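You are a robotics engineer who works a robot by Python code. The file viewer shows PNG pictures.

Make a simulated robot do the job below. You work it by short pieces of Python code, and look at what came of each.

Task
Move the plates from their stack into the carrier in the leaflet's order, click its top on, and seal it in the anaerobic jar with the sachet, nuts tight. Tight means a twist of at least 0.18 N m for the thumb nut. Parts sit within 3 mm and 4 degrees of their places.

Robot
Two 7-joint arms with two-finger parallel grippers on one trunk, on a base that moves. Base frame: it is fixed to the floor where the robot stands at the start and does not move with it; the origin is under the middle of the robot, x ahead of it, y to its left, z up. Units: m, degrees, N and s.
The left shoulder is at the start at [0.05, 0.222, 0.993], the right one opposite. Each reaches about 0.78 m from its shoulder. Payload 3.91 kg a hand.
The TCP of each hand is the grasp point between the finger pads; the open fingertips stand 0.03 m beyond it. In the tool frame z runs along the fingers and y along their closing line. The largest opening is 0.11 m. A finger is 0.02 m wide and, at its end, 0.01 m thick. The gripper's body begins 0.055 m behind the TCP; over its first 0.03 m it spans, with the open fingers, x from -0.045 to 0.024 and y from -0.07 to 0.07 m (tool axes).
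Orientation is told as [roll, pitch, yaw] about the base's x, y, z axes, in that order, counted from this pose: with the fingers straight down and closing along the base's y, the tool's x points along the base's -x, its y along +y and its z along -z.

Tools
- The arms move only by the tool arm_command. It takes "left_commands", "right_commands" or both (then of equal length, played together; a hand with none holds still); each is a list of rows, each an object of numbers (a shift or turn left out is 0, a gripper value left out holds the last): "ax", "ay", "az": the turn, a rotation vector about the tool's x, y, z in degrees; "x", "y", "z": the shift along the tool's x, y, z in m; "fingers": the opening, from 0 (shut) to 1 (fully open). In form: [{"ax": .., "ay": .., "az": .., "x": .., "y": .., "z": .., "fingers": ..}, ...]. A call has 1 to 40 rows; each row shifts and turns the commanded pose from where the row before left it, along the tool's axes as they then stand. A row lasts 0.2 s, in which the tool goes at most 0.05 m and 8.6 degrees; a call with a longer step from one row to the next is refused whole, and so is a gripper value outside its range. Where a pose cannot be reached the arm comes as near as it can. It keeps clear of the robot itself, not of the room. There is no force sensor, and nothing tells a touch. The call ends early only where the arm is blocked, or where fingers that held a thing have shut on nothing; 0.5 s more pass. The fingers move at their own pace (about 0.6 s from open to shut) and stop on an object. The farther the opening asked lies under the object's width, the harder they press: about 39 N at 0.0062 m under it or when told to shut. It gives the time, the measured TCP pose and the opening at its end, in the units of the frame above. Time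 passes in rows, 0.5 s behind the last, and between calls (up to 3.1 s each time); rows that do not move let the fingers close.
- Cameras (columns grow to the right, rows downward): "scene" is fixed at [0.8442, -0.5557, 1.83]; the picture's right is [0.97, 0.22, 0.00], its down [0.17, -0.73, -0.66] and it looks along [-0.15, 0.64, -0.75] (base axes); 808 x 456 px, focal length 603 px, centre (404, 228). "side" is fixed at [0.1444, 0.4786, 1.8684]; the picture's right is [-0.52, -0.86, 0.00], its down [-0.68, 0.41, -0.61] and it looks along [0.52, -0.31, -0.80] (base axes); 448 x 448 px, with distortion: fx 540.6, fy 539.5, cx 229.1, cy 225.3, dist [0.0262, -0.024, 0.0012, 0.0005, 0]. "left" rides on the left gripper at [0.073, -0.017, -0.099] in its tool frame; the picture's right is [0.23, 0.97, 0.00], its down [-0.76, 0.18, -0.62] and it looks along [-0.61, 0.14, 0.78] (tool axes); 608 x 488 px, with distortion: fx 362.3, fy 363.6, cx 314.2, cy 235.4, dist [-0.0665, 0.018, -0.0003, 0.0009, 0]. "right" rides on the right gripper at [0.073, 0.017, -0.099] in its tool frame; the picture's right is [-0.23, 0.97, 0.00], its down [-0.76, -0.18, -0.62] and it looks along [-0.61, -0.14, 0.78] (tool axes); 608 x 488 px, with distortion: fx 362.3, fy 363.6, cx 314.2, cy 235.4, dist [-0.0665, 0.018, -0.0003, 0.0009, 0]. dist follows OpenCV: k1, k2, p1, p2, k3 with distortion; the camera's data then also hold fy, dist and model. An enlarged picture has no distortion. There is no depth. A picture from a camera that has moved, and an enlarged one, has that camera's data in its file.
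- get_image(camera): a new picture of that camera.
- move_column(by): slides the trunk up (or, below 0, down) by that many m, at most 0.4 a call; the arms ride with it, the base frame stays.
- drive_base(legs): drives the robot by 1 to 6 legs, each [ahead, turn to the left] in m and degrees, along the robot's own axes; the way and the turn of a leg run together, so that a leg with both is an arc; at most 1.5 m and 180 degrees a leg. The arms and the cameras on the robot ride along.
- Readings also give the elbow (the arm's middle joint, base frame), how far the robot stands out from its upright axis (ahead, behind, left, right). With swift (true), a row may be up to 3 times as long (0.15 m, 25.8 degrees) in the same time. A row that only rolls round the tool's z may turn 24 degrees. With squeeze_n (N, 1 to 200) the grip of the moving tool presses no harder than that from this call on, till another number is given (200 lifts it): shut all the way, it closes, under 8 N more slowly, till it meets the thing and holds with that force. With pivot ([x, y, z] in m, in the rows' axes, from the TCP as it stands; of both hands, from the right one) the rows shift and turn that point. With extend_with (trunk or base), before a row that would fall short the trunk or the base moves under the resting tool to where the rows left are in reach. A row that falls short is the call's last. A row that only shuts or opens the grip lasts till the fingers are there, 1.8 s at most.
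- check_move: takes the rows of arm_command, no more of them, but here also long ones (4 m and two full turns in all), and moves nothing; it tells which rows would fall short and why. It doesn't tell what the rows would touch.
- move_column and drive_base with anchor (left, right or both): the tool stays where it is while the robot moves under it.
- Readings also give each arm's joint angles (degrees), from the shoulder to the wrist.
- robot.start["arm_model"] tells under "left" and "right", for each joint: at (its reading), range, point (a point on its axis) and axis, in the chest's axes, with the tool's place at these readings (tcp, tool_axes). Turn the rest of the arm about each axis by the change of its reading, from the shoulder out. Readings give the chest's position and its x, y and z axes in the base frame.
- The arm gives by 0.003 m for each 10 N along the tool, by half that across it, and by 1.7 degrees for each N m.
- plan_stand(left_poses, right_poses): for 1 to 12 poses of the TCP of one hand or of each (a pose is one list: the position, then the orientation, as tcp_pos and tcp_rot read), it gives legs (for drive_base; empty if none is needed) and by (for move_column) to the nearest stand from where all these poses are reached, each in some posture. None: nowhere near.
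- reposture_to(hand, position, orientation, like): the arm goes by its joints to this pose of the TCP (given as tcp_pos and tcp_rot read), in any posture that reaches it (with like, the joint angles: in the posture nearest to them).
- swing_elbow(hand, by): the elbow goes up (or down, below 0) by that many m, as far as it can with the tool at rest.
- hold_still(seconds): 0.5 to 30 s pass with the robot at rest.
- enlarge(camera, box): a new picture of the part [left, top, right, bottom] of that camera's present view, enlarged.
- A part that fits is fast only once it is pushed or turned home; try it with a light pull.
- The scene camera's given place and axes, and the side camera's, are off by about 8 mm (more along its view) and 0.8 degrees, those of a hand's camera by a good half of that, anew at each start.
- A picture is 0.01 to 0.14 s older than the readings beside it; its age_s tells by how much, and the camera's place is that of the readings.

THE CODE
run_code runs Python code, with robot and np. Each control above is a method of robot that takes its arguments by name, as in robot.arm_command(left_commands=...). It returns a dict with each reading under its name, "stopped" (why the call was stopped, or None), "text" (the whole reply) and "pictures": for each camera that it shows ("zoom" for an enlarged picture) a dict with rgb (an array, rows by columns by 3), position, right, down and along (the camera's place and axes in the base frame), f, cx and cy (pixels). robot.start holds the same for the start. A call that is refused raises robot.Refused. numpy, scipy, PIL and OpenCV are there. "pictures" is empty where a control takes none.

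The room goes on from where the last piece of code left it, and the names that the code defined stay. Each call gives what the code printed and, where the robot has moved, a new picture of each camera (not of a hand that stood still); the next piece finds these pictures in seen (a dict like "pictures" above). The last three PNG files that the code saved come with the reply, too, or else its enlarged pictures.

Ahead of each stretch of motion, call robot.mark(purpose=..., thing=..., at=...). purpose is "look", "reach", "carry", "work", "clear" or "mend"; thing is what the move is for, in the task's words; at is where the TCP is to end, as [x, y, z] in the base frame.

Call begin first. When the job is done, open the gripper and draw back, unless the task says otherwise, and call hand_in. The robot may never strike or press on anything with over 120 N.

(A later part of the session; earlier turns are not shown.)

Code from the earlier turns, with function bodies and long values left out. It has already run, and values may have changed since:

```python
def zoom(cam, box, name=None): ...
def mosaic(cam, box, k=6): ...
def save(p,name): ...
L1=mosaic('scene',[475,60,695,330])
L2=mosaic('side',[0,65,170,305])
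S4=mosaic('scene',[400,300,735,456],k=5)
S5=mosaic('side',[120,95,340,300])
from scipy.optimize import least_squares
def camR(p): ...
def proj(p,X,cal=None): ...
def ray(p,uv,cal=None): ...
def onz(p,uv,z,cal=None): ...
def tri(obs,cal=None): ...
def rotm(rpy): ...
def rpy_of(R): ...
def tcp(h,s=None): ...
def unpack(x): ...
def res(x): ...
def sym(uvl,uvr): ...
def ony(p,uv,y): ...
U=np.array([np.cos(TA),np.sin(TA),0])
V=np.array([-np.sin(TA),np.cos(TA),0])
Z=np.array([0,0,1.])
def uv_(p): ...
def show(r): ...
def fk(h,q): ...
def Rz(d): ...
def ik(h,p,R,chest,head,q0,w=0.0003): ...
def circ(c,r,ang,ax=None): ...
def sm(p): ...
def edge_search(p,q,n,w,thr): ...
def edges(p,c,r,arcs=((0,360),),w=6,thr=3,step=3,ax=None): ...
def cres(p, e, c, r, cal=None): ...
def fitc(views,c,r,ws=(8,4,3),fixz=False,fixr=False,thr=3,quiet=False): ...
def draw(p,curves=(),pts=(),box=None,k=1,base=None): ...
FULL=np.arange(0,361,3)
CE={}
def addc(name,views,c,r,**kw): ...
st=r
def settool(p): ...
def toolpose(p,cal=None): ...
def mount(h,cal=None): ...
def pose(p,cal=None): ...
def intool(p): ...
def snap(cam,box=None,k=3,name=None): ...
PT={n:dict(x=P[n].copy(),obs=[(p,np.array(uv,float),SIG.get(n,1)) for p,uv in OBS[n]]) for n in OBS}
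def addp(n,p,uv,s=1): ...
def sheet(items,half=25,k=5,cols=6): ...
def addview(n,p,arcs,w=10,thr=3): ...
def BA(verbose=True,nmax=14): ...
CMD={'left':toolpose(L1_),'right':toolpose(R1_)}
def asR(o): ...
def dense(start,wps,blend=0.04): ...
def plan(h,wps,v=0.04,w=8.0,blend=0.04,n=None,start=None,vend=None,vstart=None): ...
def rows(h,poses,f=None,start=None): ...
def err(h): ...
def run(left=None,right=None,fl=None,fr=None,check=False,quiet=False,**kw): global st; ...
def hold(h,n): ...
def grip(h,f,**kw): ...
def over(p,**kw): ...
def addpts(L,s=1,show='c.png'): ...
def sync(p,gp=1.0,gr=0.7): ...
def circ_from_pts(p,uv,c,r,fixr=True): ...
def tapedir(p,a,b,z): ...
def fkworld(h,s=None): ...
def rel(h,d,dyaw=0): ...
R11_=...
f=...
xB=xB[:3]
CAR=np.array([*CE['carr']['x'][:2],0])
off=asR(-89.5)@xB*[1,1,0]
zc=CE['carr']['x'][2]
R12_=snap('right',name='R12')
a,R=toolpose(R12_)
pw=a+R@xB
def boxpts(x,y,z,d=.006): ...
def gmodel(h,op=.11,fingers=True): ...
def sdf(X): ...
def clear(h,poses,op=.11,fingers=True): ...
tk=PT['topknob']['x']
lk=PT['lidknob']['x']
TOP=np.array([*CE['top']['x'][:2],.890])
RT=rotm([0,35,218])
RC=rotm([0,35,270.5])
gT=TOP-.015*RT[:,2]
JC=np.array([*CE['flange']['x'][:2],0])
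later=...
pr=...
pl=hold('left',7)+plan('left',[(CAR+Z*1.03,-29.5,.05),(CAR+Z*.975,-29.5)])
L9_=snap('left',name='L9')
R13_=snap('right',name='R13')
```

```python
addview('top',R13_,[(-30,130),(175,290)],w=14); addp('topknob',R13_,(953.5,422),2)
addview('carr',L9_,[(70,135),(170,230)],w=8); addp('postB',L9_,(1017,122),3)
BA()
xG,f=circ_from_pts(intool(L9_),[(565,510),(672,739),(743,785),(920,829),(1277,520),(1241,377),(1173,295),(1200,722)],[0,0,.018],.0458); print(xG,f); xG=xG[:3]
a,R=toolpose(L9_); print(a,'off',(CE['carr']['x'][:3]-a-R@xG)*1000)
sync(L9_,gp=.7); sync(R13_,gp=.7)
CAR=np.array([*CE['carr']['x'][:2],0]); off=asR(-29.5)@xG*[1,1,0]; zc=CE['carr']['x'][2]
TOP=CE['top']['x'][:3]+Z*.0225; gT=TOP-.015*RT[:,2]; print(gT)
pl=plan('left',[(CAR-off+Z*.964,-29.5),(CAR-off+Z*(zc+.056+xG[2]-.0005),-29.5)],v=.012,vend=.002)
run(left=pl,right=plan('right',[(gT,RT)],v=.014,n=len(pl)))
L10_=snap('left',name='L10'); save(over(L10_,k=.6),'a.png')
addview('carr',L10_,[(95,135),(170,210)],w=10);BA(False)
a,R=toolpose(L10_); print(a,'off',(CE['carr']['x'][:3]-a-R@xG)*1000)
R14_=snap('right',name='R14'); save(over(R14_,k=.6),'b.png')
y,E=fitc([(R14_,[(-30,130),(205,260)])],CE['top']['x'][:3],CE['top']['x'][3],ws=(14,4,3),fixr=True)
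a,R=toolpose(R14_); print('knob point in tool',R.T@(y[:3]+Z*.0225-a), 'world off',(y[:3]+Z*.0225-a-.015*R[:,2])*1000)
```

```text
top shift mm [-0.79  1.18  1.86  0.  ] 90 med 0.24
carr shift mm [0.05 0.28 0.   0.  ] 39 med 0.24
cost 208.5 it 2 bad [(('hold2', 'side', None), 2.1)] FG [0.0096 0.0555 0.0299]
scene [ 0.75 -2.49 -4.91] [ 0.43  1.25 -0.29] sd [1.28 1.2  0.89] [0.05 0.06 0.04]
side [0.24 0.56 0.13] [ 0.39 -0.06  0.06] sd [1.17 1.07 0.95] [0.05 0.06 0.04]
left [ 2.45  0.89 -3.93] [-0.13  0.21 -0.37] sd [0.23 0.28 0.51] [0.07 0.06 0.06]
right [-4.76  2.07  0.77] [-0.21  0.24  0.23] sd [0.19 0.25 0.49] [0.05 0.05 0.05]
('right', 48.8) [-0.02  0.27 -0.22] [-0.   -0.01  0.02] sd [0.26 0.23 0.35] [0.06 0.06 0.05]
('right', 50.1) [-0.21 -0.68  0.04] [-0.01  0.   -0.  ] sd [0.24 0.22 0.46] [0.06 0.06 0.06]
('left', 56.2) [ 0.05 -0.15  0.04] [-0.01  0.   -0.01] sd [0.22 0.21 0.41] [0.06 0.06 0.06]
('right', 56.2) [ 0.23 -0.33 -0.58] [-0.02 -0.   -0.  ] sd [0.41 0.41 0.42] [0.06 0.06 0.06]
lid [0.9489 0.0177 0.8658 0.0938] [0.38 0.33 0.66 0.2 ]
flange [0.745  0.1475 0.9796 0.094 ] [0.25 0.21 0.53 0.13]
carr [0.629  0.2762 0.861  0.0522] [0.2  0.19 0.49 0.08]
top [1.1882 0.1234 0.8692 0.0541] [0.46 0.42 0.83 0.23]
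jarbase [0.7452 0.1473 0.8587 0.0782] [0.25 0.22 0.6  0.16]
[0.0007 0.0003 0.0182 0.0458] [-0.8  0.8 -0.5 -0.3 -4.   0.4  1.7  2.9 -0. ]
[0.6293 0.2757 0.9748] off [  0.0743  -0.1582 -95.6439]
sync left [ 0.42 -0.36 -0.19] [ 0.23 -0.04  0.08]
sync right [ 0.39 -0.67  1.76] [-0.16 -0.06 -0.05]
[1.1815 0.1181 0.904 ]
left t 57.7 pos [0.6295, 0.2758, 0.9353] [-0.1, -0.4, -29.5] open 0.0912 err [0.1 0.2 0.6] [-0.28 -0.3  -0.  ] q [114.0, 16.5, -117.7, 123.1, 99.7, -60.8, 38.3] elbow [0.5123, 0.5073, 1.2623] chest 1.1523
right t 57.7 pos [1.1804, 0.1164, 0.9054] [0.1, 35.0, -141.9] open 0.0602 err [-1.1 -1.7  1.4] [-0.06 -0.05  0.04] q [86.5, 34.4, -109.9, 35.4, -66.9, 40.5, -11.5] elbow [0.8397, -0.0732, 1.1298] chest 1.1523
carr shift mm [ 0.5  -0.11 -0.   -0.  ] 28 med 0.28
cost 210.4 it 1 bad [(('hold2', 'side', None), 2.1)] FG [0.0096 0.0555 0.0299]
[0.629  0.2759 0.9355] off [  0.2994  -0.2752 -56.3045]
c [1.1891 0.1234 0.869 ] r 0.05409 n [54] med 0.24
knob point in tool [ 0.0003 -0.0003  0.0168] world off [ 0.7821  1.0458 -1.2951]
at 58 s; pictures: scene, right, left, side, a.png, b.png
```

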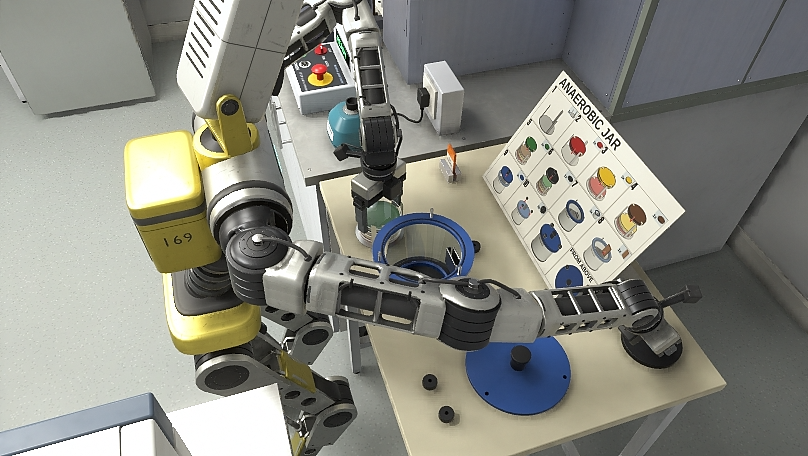

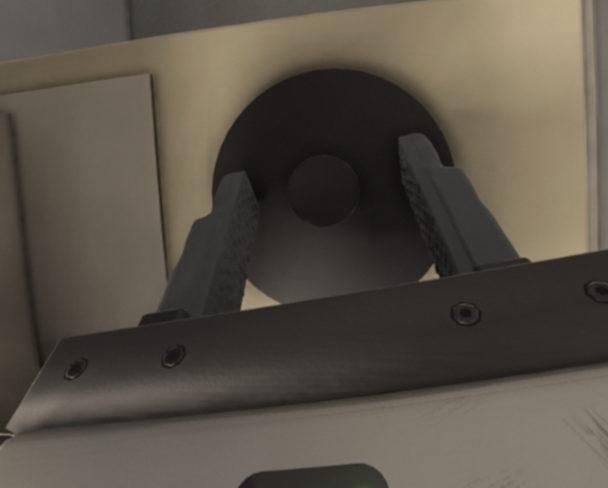

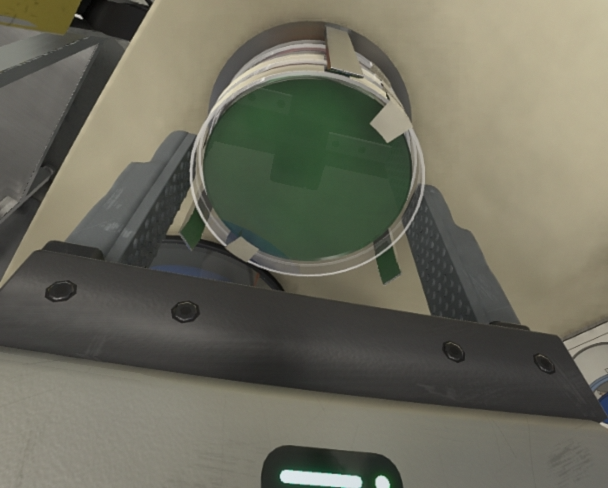

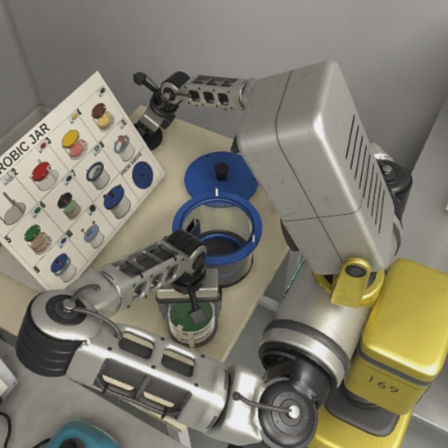

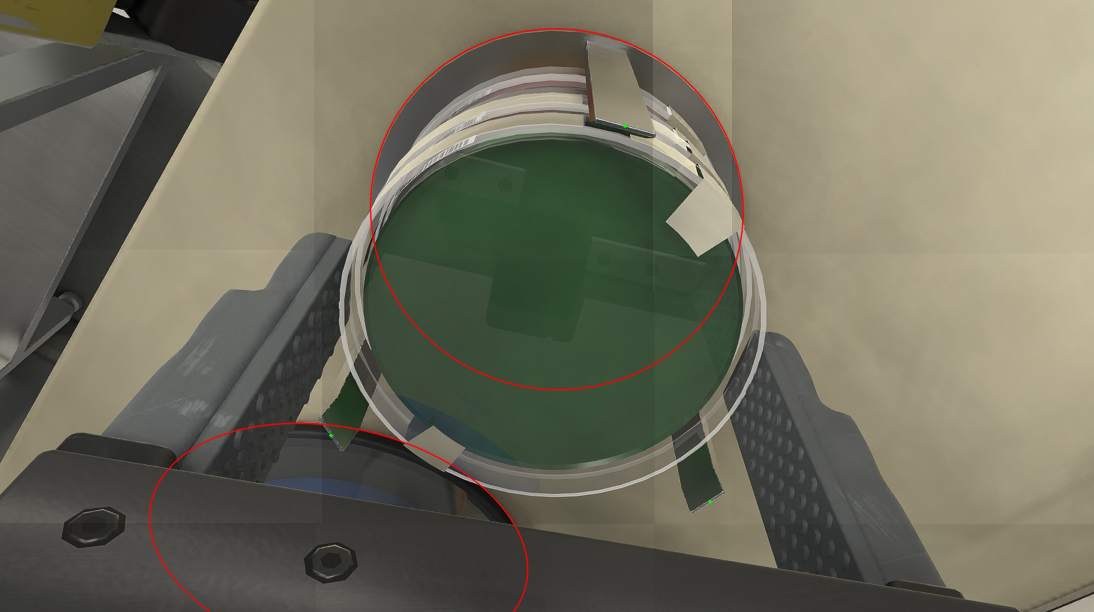

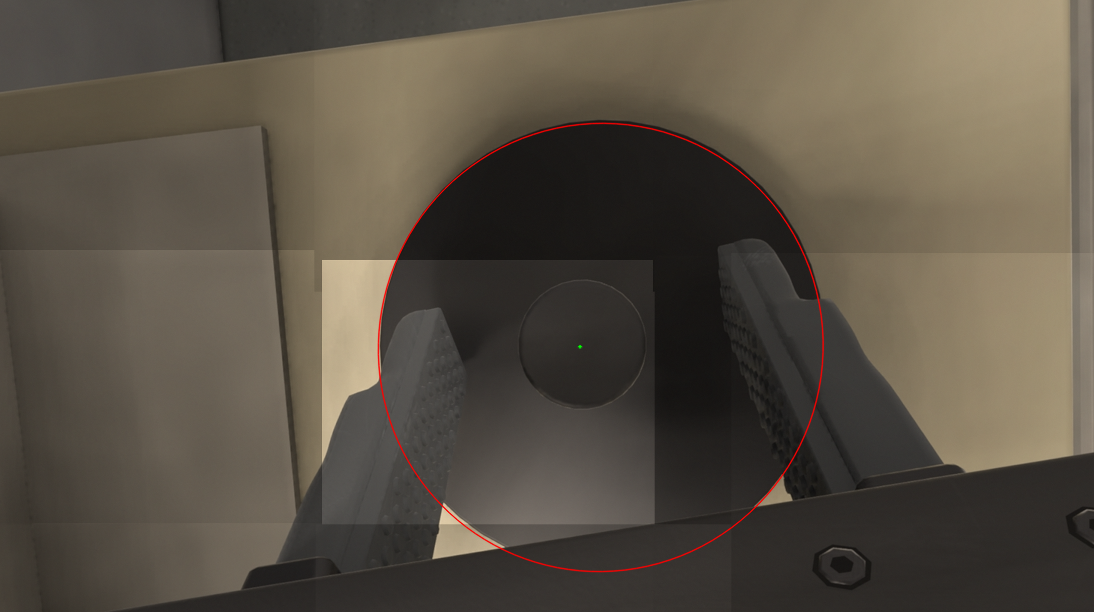

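```python
addpts([('postA',L10_,(551,724),3),('postC',L10_,(1178,837),3),('postB',L10_,(1037,212),3)],show=None)
addview('top',R14_,[(-30,130),(205,260)],w=12)
robot.mark(purpose='reach',thing='carrier top',at=[float(v) for v in gT])
run(left=hold('left',1),right=hold('right',1),fl={0:.97},fr={0:0.0},squeeze_n=200)
R15_=snap('right',name='R15')
SA=np.array([.7468,.490,0])
if 0.02<st['right_opening']<0.03:
    robot.mark(purpose='carry',thing='carrier top',at=[.629,.266,.97])
    kp=np.array([.0003,0,.0168])
    pr=plan('right',[(gT-.05*RT[:,2]+Z*.01,RT,.03),(U*.92+V*-.52+Z*1.075,RT,.08),(JC+Z*1.085,rotm([0,35,258]),.06),(CAR-RC@kp+Z*1.06,RC,.04),(CAR-RC@kp+Z*.978,RC)],v=.04,vstart=.003)
    print('top clearance', {k:round(min(sdf(circ(p+R@kp-Z*.033,.055,FULL))[k] for p,R in pr)*1000) for k in ('leaflet','flange','stud')}); clear('right',pr,.03)
    pl=plan('left',[(CAR+Z*1.03,-29.5,.05),(SA+Z*1.09,-59.5)],v=.035)
    clear('left',pl,.1); print(len(pl),len(pr))
```

```text
top shift mm [ 0.87  0.03 -0.23 -0.  ] 54 med 0.24
left t 58.2 pos [0.6291, 0.2759, 0.9341] [0.0, -0.4, -29.5] open 0.1074 err [-0.3  0.3 -0.6] [-0.2  -0.35  0.  ] q [113.8, 16.4, -117.8, 123.2, 99.4, -60.7, 38.5] elbow [0.5146, 0.5068, 1.261] chest 1.1522
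right t 58.2 pos [1.1786, 0.118, 0.9057] [0.2, 35.1, -141.9] open 0.0238 err [-2.9 -0.1  1.7] [-0.07 -0.18 -0.01] q [86.5, 34.4, -109.9, 35.5, -67.0, 40.4, -11.4] elbow [0.8397, -0.0732, 1.1298] chest 1.1522
top clearance {'leaflet': 30, 'flange': 25, 'stud': 32}
{'leaflet': 28, 'flange': 33, 'stud': 53, 'table': 23}
{'leaflet': 102, 'flange': 35, 'stud': 72, 'table': 58}
13 24
at 58 s; pictures: scene, right, left, side, 520_zoom.png, 521_zoom.png, 522_zoom.png
```

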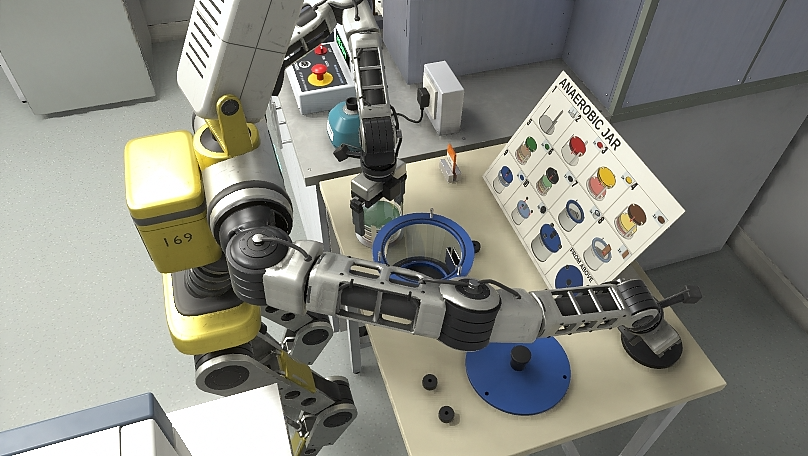

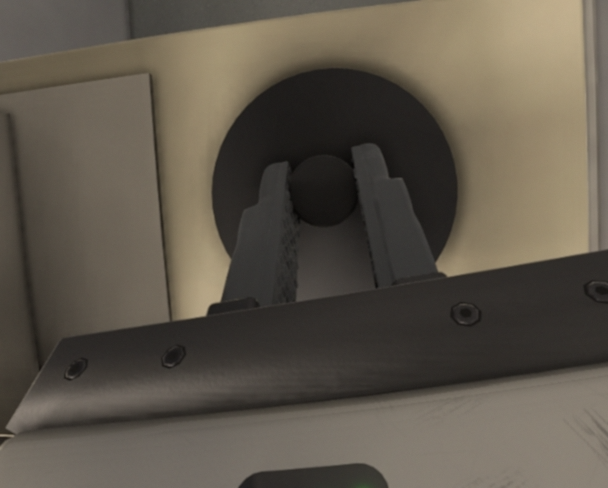

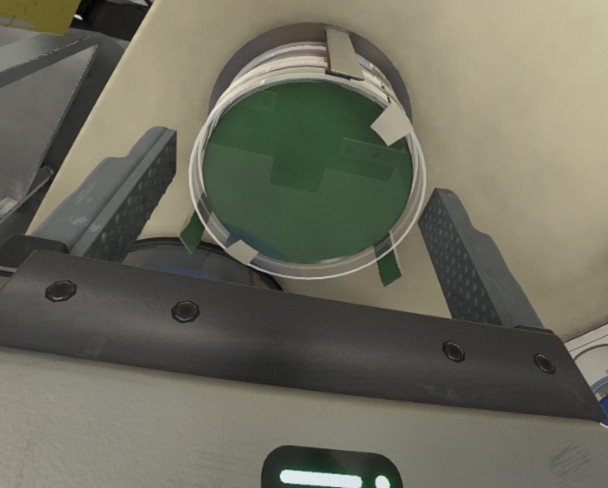

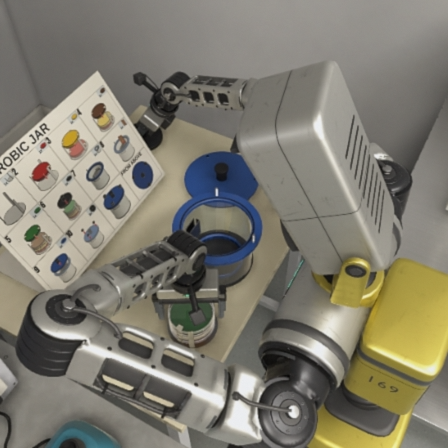

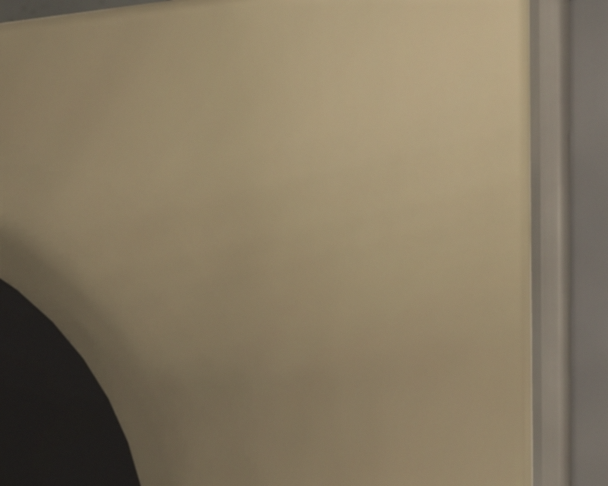

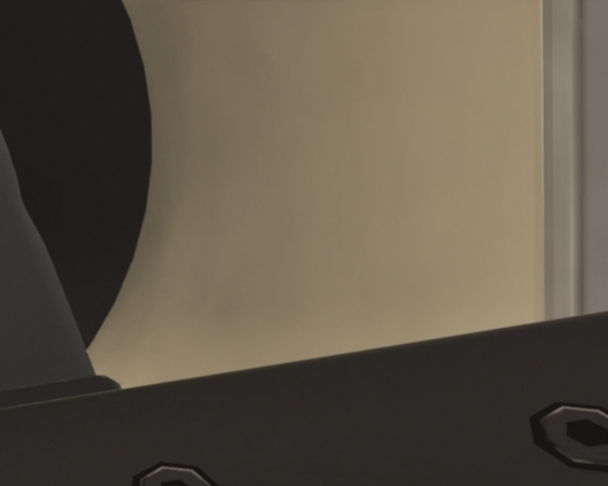

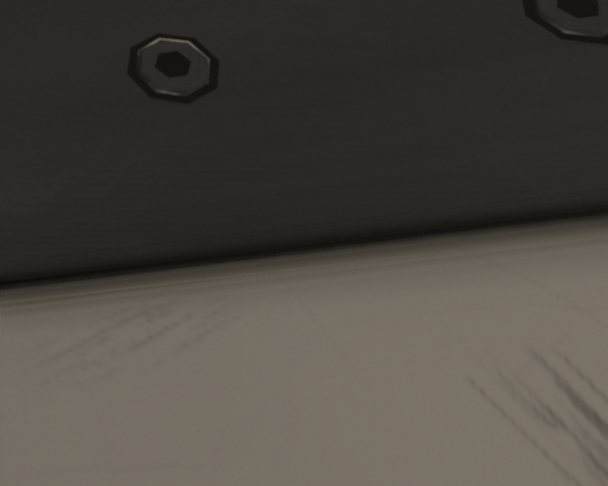

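```python
run(left=pl,right=pr,fl={6:.35})
R16_=snap('right',name='R16'); save(over(R16_),'a.png')
L11_=snap('left',name='L11'); save(over(L11_),'b.png')
C4=snap('side',[150,270,240,360],k=6); save(over(C4,k=2),'c.png')
```

```text
left t 63.4 pos [0.7465, 0.4897, 1.091] [0.1, -0.1, -59.5] open 0.0382 err [-0.3 -0.3  1. ] [-0.04 -0.14  0.  ] q [116.1, 28.8, -107.4, 77.0, 113.0, -91.1, -45.4] elbow [0.464, 0.5412, 1.2664] chest 1.1532
right t 63.4 pos [0.6289, 0.2683, 0.9928] [0.3, 35.0, -89.6] open 0.0237 err [-0.2  2.   1.2] [ 0.   -0.25 -0.27] q [117.8, 21.7, -114.1, 138.2, -119.4, 45.1, 72.7] elbow [0.8114, -0.0211, 1.2764] chest 1.1532
at 63 s; pictures: scene, right, left, side, a.png, b.png, c.png
```

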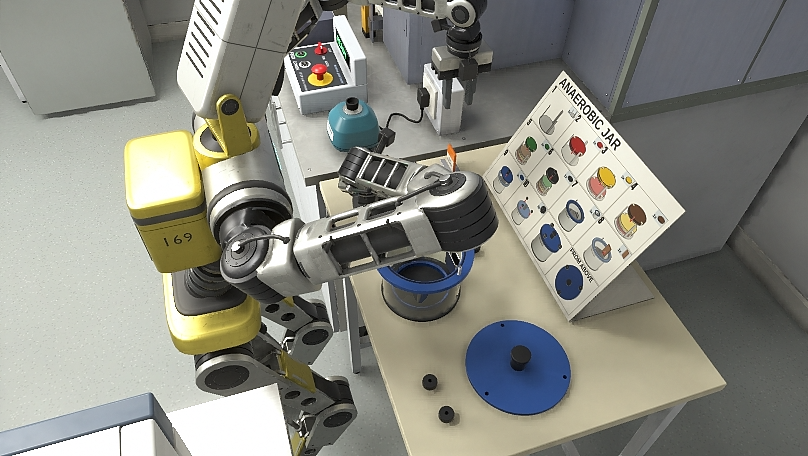

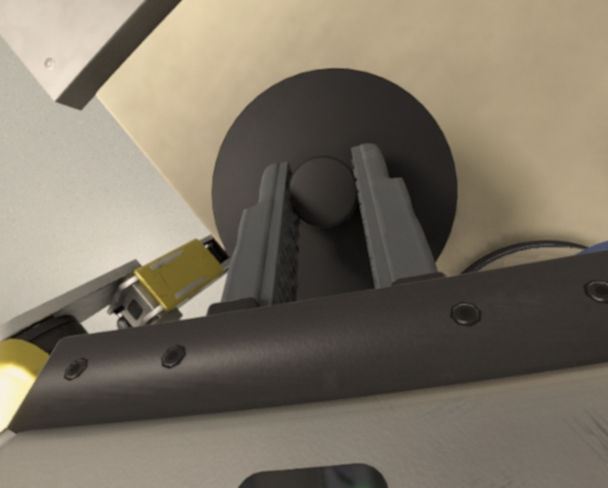

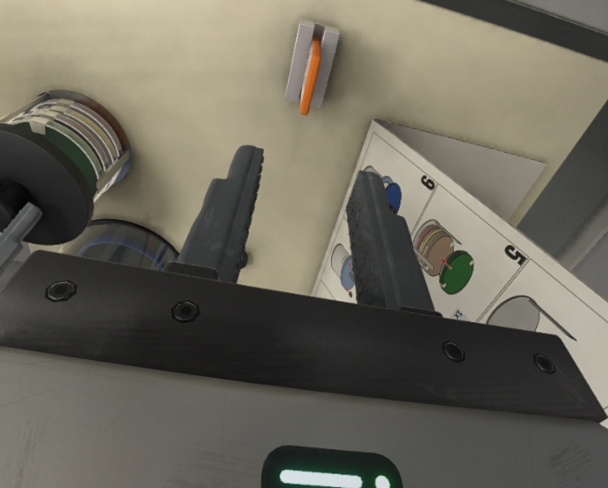

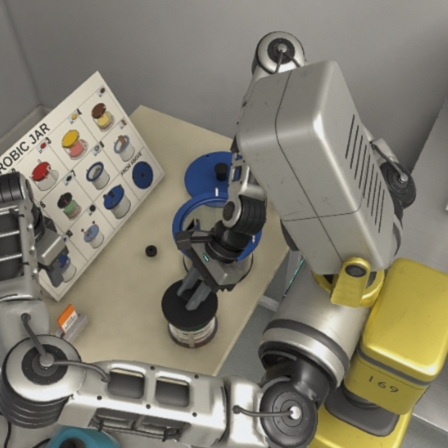

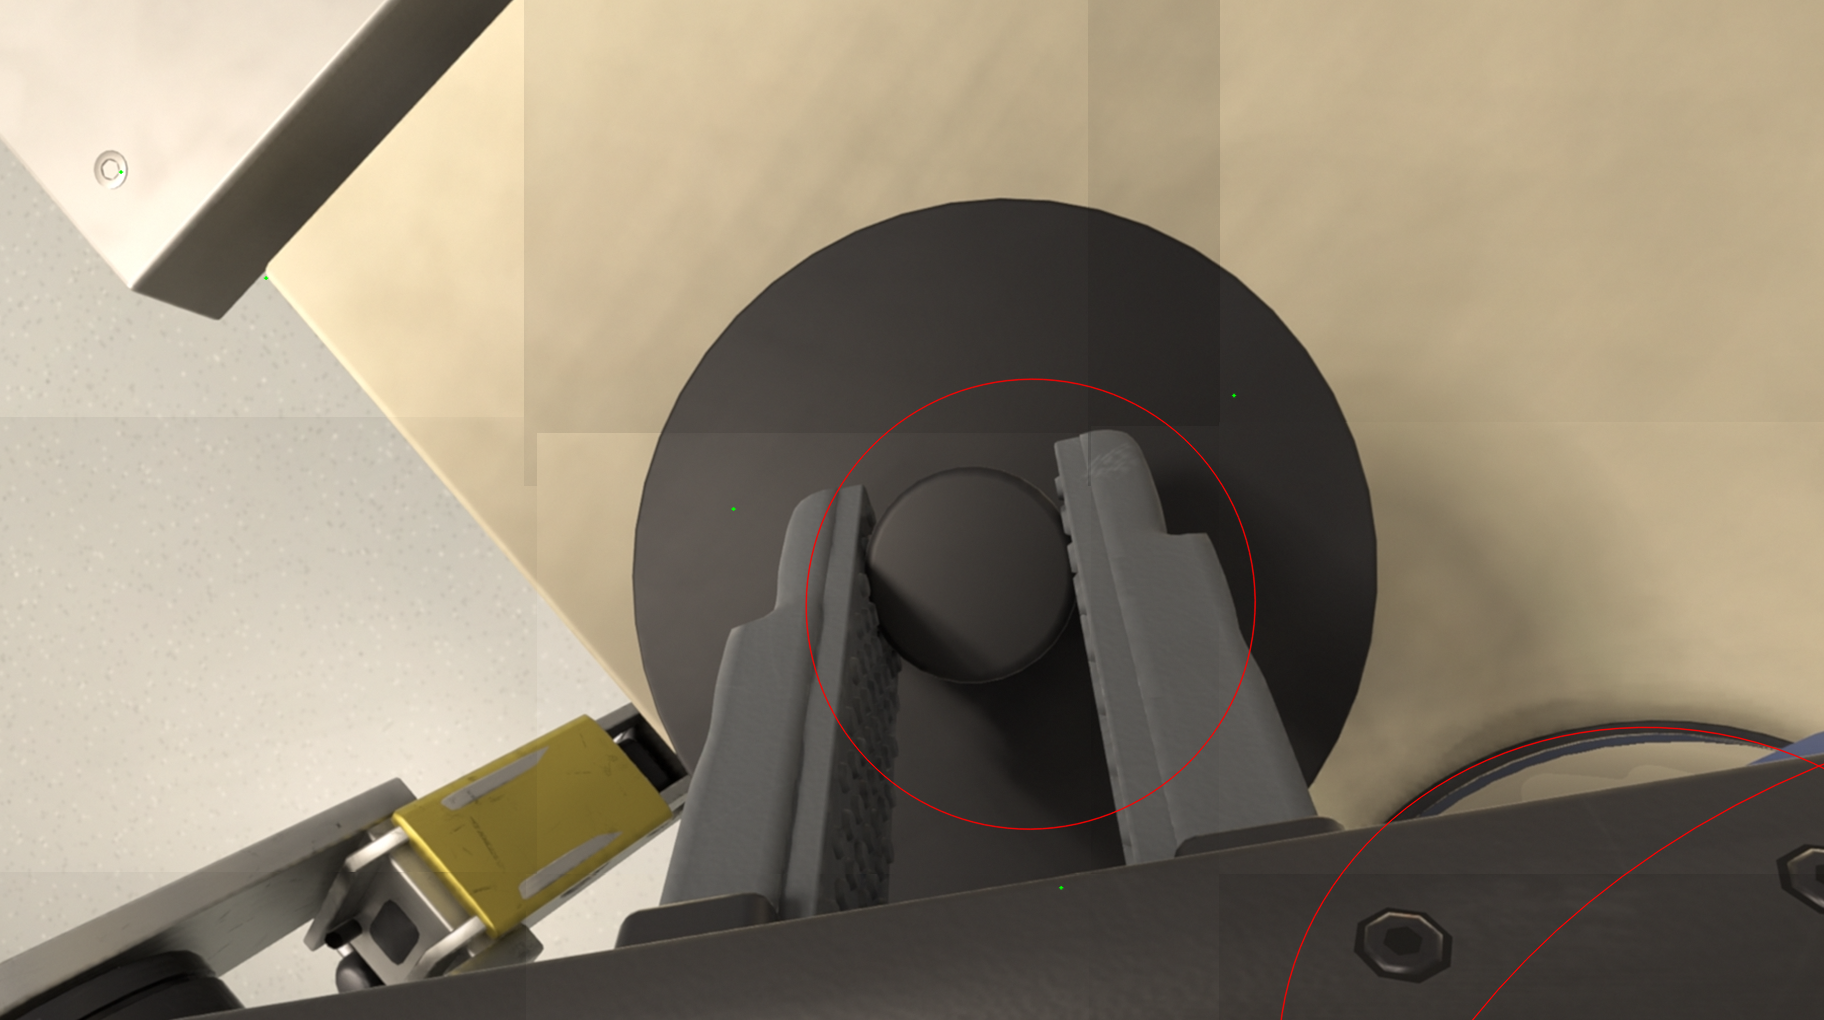

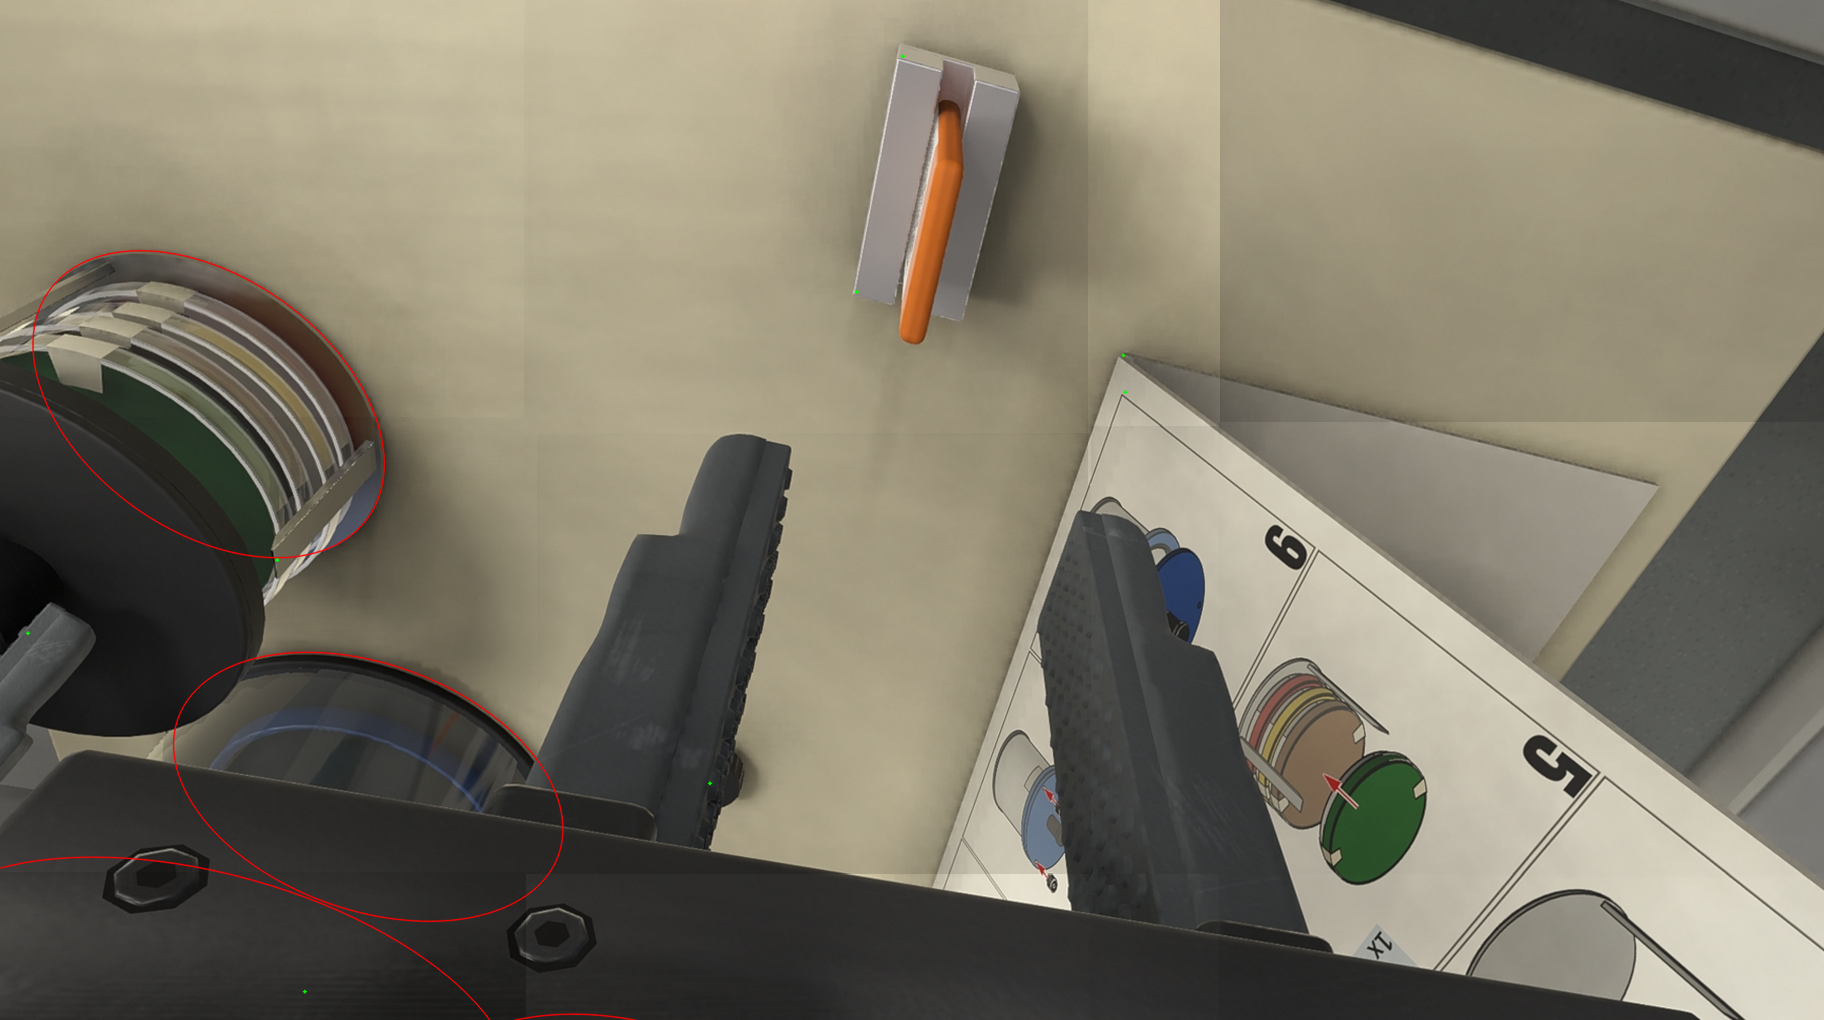

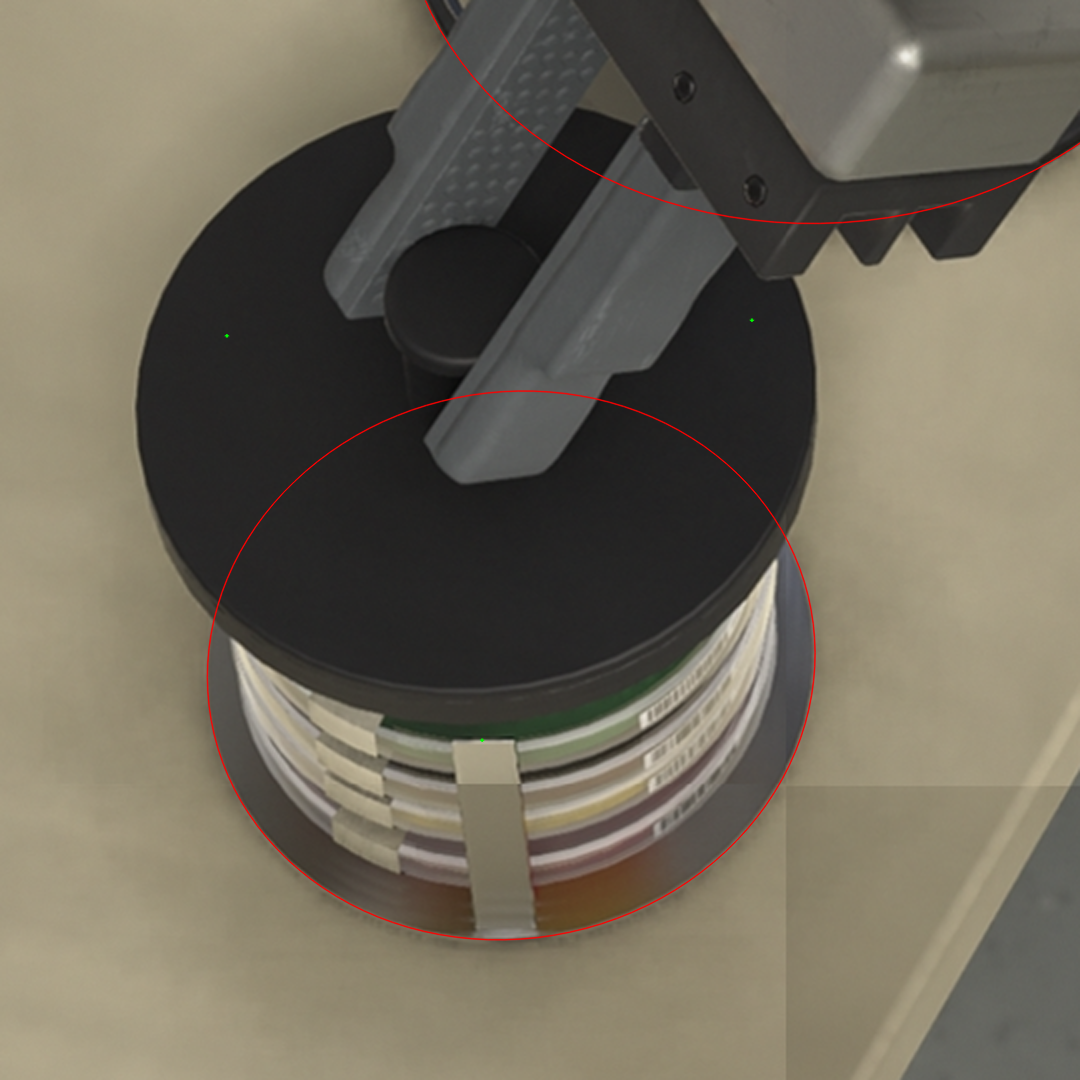

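```python
CE['top']['gone']=True; PT['topknob']['gone']=True
addpts([('screw',R16_,(110.5,170),1.5),('hold1',L11_,(854,295),1.5),('hold2',L11_,(897,58),1.5),('frL',L11_,(1122,395),1),('postC',L11_,(274,563),3)],show=None)
addview('jarbase',R16_,[(65,115)],w=10); addview('jarbase',L11_,[(50,100)],w=6); addview('carr',L11_,[(50,140)],w=6)
BA(False)
rT=CE['top']['x'][3]
a,R=toolpose(R16_); c0=a+R@kp-Z*.0225
views=[(R16_,[(-10,200)]),(C4,[(-10,60),(-120,-95)]),(L11_,[(-70,-25)])]
for v in views: fitc([v],c0,rT,ws=(14,5,3),fixr=True,fixz=v[0] is not R16_)
addc('topH',views,c0,rT,ws=(14,5,3)); BA(False); CE['topH']['gone']=True
print(CE['topH']['x'],CE['carr']['x'],sum(PT[n]['x'] for n in('postA','postB','postC'))/3)
a,R=toolpose(R16_); xT=R.T@(CE['topH']['x'][:3]-a); print('top in tool',xT,'tool',a,CMD['right'][0])
a0,R0_=toolpose(R14_); print('top axis now',R@R0_.T@Z)
save(draw(C4,[circ(CE['topH']['x'][:3],rT,FULL),circ(CE['topH']['x'][:3]-Z*.0105,rT,FULL)],k=2),'a.png')
```

```text
jarbase shift mm [-3.    0.11 -0.   -0.  ] 10 med 1.09
jarbase shift mm [-0.68 -1.57 -0.   -0.  ] 14 med 0.13
carr shift mm [-0.35 -1.52 -0.   -0.  ] 26 med 0.22
cost 247.2 it 3 bad [(('hold2', 'side', None), 2.2)] FG [0.0096 0.0557 0.0299]
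c [0.6303 0.2782 0.9573] r 0.05424 n [70] med 0.24
c [0.6281 0.277  0.9566] r 0.05424 n [32] med 0.03
c [0.6283 0.2776 0.9566] r 0.05424 n [15] med 0.17
topH c [0.63   0.2784 0.9536] r 0.05551 n [70, 4, 7] med 0.24
cost 257.7 it 2 bad [(('hold2', 'side', None), 2.2)] FG [0.0096 0.0556 0.0299]
[0.6296 0.278  0.9538 0.0556] [0.6288 0.2762 0.8613 0.0521] [0.6287 0.2764 0.9303]
top in tool [-0.0144 -0.0005  0.0376] tool [0.63   0.2682 0.9928] [0.6291 0.2663 0.9916]
top axis now [-0.0021 -0.0005  1.    ]
at 63 s; pictures: a.png
```

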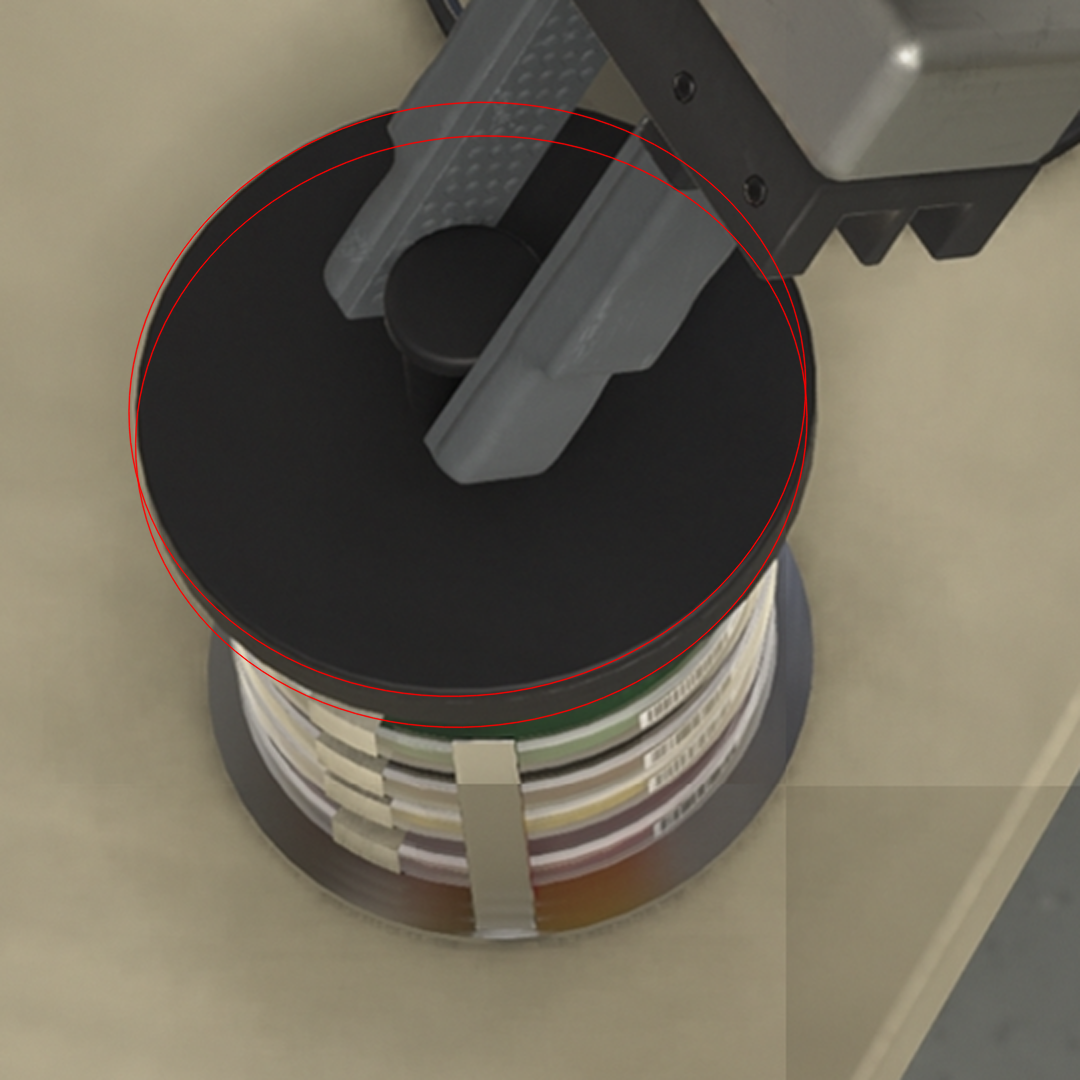

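```python
obs=[]
for v in views:
    y,E=fitc([v],c0,rT,ws=(14,5,3),fixr=True,fixz=v[0] is not R16_); obs.append((v[0],E[0]))
CE['topH']=dict(x=np.array([.6285,.2775,.957,rT]),obs=obs,gone=True)
BA()
for p,e in obs: print(p['cam'],np.round(cres(p,e,CE['topH']['x'][:3],CE['topH']['x'][3])[::4],1))
print([np.round(proj(p,PT['screw']['x'])-uv,1) for p,uv,s in PT['screw']['obs']],PT['screw']['x'],PT['screw2']['x'])
p,e=[o for o in CE['jarbase']['obs'] if o[0] is R16_][0]; print(cres(p,e,CE['jarbase']['x'][:3],CE['jarbase']['x'][3]))
a,R=toolpose(R16_); xT=R.T@(CE['topH']['x'][:3]-a); print('top in tool',xT,'tool',a,CMD['right'][0])
save(draw(R16_,[circ(CE['jarbase']['x'][:3],CE['jarbase']['x'][3],FULL)],[e],box=[1350,680,1824,860],k=3),'a.png')
```

```text
c [0.63   0.278  0.9574] r 0.05424 n [70] med 0.25
c [0.6281 0.2771 0.9566] r 0.05424 n [32] med 0.02
c [0.6284 0.2776 0.9566] r 0.05424 n [15] med 0.05
cost 276.6 it 4 bad [(('hold2', 'side', None), 2.3), (('jarbase', 'right', 63.4), 2.9)] FG [0.0096 0.0555 0.0297]
scene [ 1.71 -2.17 -5.37] [ 0.46  1.2  -0.27] sd [1.18 1.15 0.79] [0.05 0.05 0.04]
side [-0.91 -0.25 -0.33] [ 0.36 -0.01  0.04] sd [1.05 0.98 0.89] [0.05 0.05 0.04]
left [ 2.42  1.1  -4.16] [-0.09  0.23 -0.38] sd [0.21 0.26 0.46] [0.06 0.06 0.05]
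right [-4.83  2.31  0.61] [-0.19  0.27  0.22] sd [0.18 0.24 0.44] [0.05 0.05 0.04]
('right', 57.7) [-0.53  0.04  0.1 ] [0.   0.01 0.  ] sd [0.33 0.32 0.33] [0.06 0.06 0.06]
('right', 58.2) [0. 0. 0.] [0. 0. 0.] sd [0.5 0.5 0.5] [0.06 0.06 0.06]
('right', 63.4) [-0.12 -0.86 -0.27] [-0.01 -0.09  0.08] sd [0.27 0.27 0.35] [0.06 0.06 0.05]
('left', 63.4) [ 0.15  0.76 -0.38] [ 0.06 -0.    0.01] sd [0.31 0.32 0.37] [0.05 0.06 0.05]
lid [0.949  0.0177 0.8659 0.0938] [0.34 0.27 0.61 0.19]
flange [0.7451 0.1475 0.9798 0.094 ] [0.23 0.18 0.49 0.13]
carr [0.629  0.2762 0.8613 0.0521] [0.18 0.17 0.44 0.07]
top [1.1884 0.1234 0.869  0.0542] [0.35 0.33 0.77 0.21]
jarbase [0.7451 0.1473 0.8583 0.078 ] [0.23 0.19 0.52 0.14]
topH [0.6286 0.2773 0.956  0.0545] [0.26 0.22 0.55 0.17]
right [-0.  -0.7 -0.5 -1.1 -0.6 -0.4 -0.8 -0.5 -0.6 -0.3 -0.1  0.   0.4  0.3  0.7  0.6  0.2  0.8]
side [ 0.2  0.4  0.6  0.8  1.   1.2 -0.4 -0.3]
left [-0.1 -0.4  0.1  0.3]
[array([-2.4,  0.1]), array([-0.3,  1. ]), array([ 0.8, -1.1])] [0.4226 0.4269 0.8589] [0.76   0.6265 0.8584]
[ 5.9381  5.9724  6.7405  1.1347 -1.2987 -1.3732 -0.9525 -1.0349 -0.8694 -0.7044]
top in tool [-0.0129 -0.0004  0.0352] tool [0.6289 0.2677 0.9923] [0.6291 0.2663 0.9916]
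at 63 s; pictures: a.png
```

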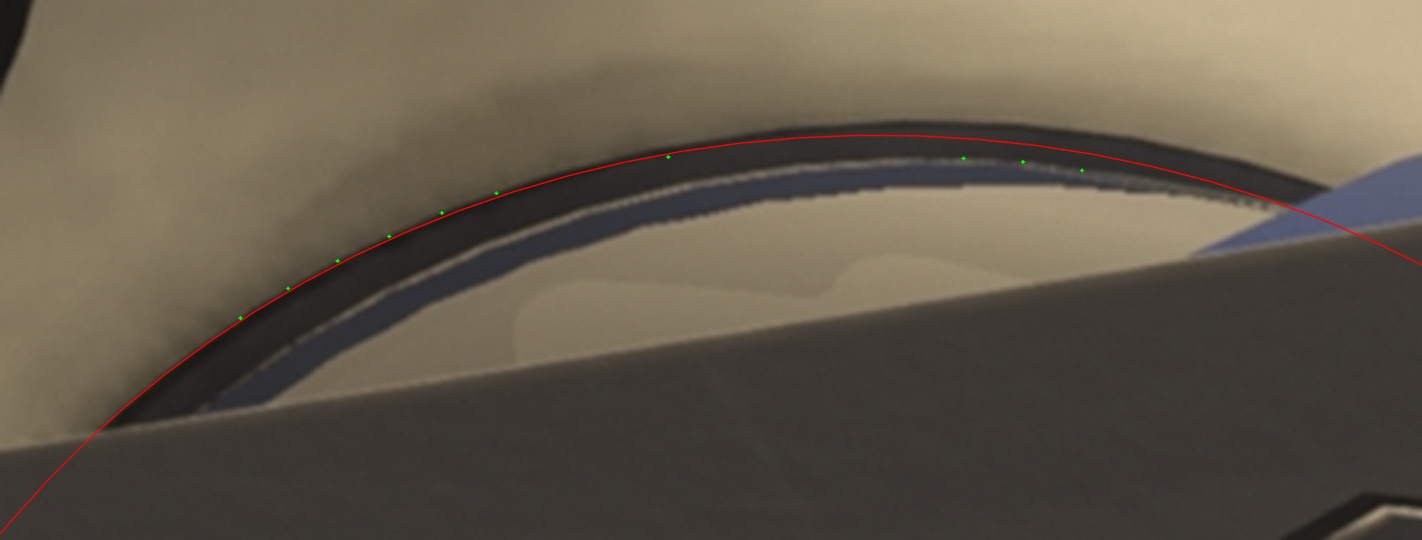

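```python
CE['jarbase']['obs']=[o for o in CE['jarbase']['obs'] if o[0] is not R16_]
CE['jarbase']['obs'].append((R16_,np.array([(240,318),(389,236),(496,193),(670,148),(900,120),(1140,140),(1300,178)])/3+[1350,680]-1/3))
BA(False); print(CE['topH']['x'],CE['carr']['x'])
rT=CE['topH']['x'][3]
d=CE['carr']['x'][:3]-CE['topH']['x'][:3]; d[2]=-.0135; print(d)
robot.mark(purpose='work',thing='carrier top',at=[.629,.266,.968])
run(right=plan('right',[rel('right',d)],v=.005,vend=.002))
def toppos(c0,name='a.png'):
    Cs=snap('side',[150,270,240,360],k=6); Ls=snap('left',[0,60,200,270]); Ls['key']=L11_['key']; Ls['tool']=L11_['tool']
    vs=[(Cs,[(-10,60),(-120,-95)]),(Ls,[(-70,-25)])]; E=[]
    for v in vs: E.append(fitc([v],c0,rT,ws=(14,5,3),fixr=True,fixz=True,quiet=True)[1][0])
    s=least_squares(lambda y:np.concatenate([cres(v[0],e,y,rT) for v,e in zip(vs,E)]),c0,loss='cauchy',x_scale=.001)
    print('top',s.x,[len(e) for e in E],np.round(np.median(abs(s.fun)),2),'off',np.round((s.x-CE['carr']['x'][:3])*1000,2))
    cv=[circ(s.x,rT,FULL),circ(CE['carr']['x'][:3],CE['carr']['x'][3],FULL)]
    A=draw(Cs,cv,k=1.75);B=draw(Ls,cv,k=1.5); n=min(len(A),len(B)); save(np.hstack([A[:n],B[:n]]),name)
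    return s.x
c1=toppos(CE['topH']['x'][:3]+d)
```

```text
cost 246.9 it 4 bad [(('hold2', 'side', None), 2.2)] FG [0.0096 0.0555 0.0297]
[0.6283 0.2772 0.9565 0.0543] [0.629  0.2762 0.8614 0.0521]
[ 0.0006 -0.0009 -0.0135]
right t 64.3 pos [0.6297, 0.2653, 0.9799] [0.3, 35.0, -89.6] open 0.0237 err [-0.  -0.1  1.8] [ 0.   -0.25 -0.27] q [115.2, 21.7, -115.2, 138.4, -123.3, 46.0, 74.0] elbow [0.8159, -0.0195, 1.2636] chest 1.1531
top [0.6292 0.2749 0.9438] [31, 15] 0.12 off [ 0.23 -1.28 82.33]
at 64 s; pictures: scene, right, side, a.png
```

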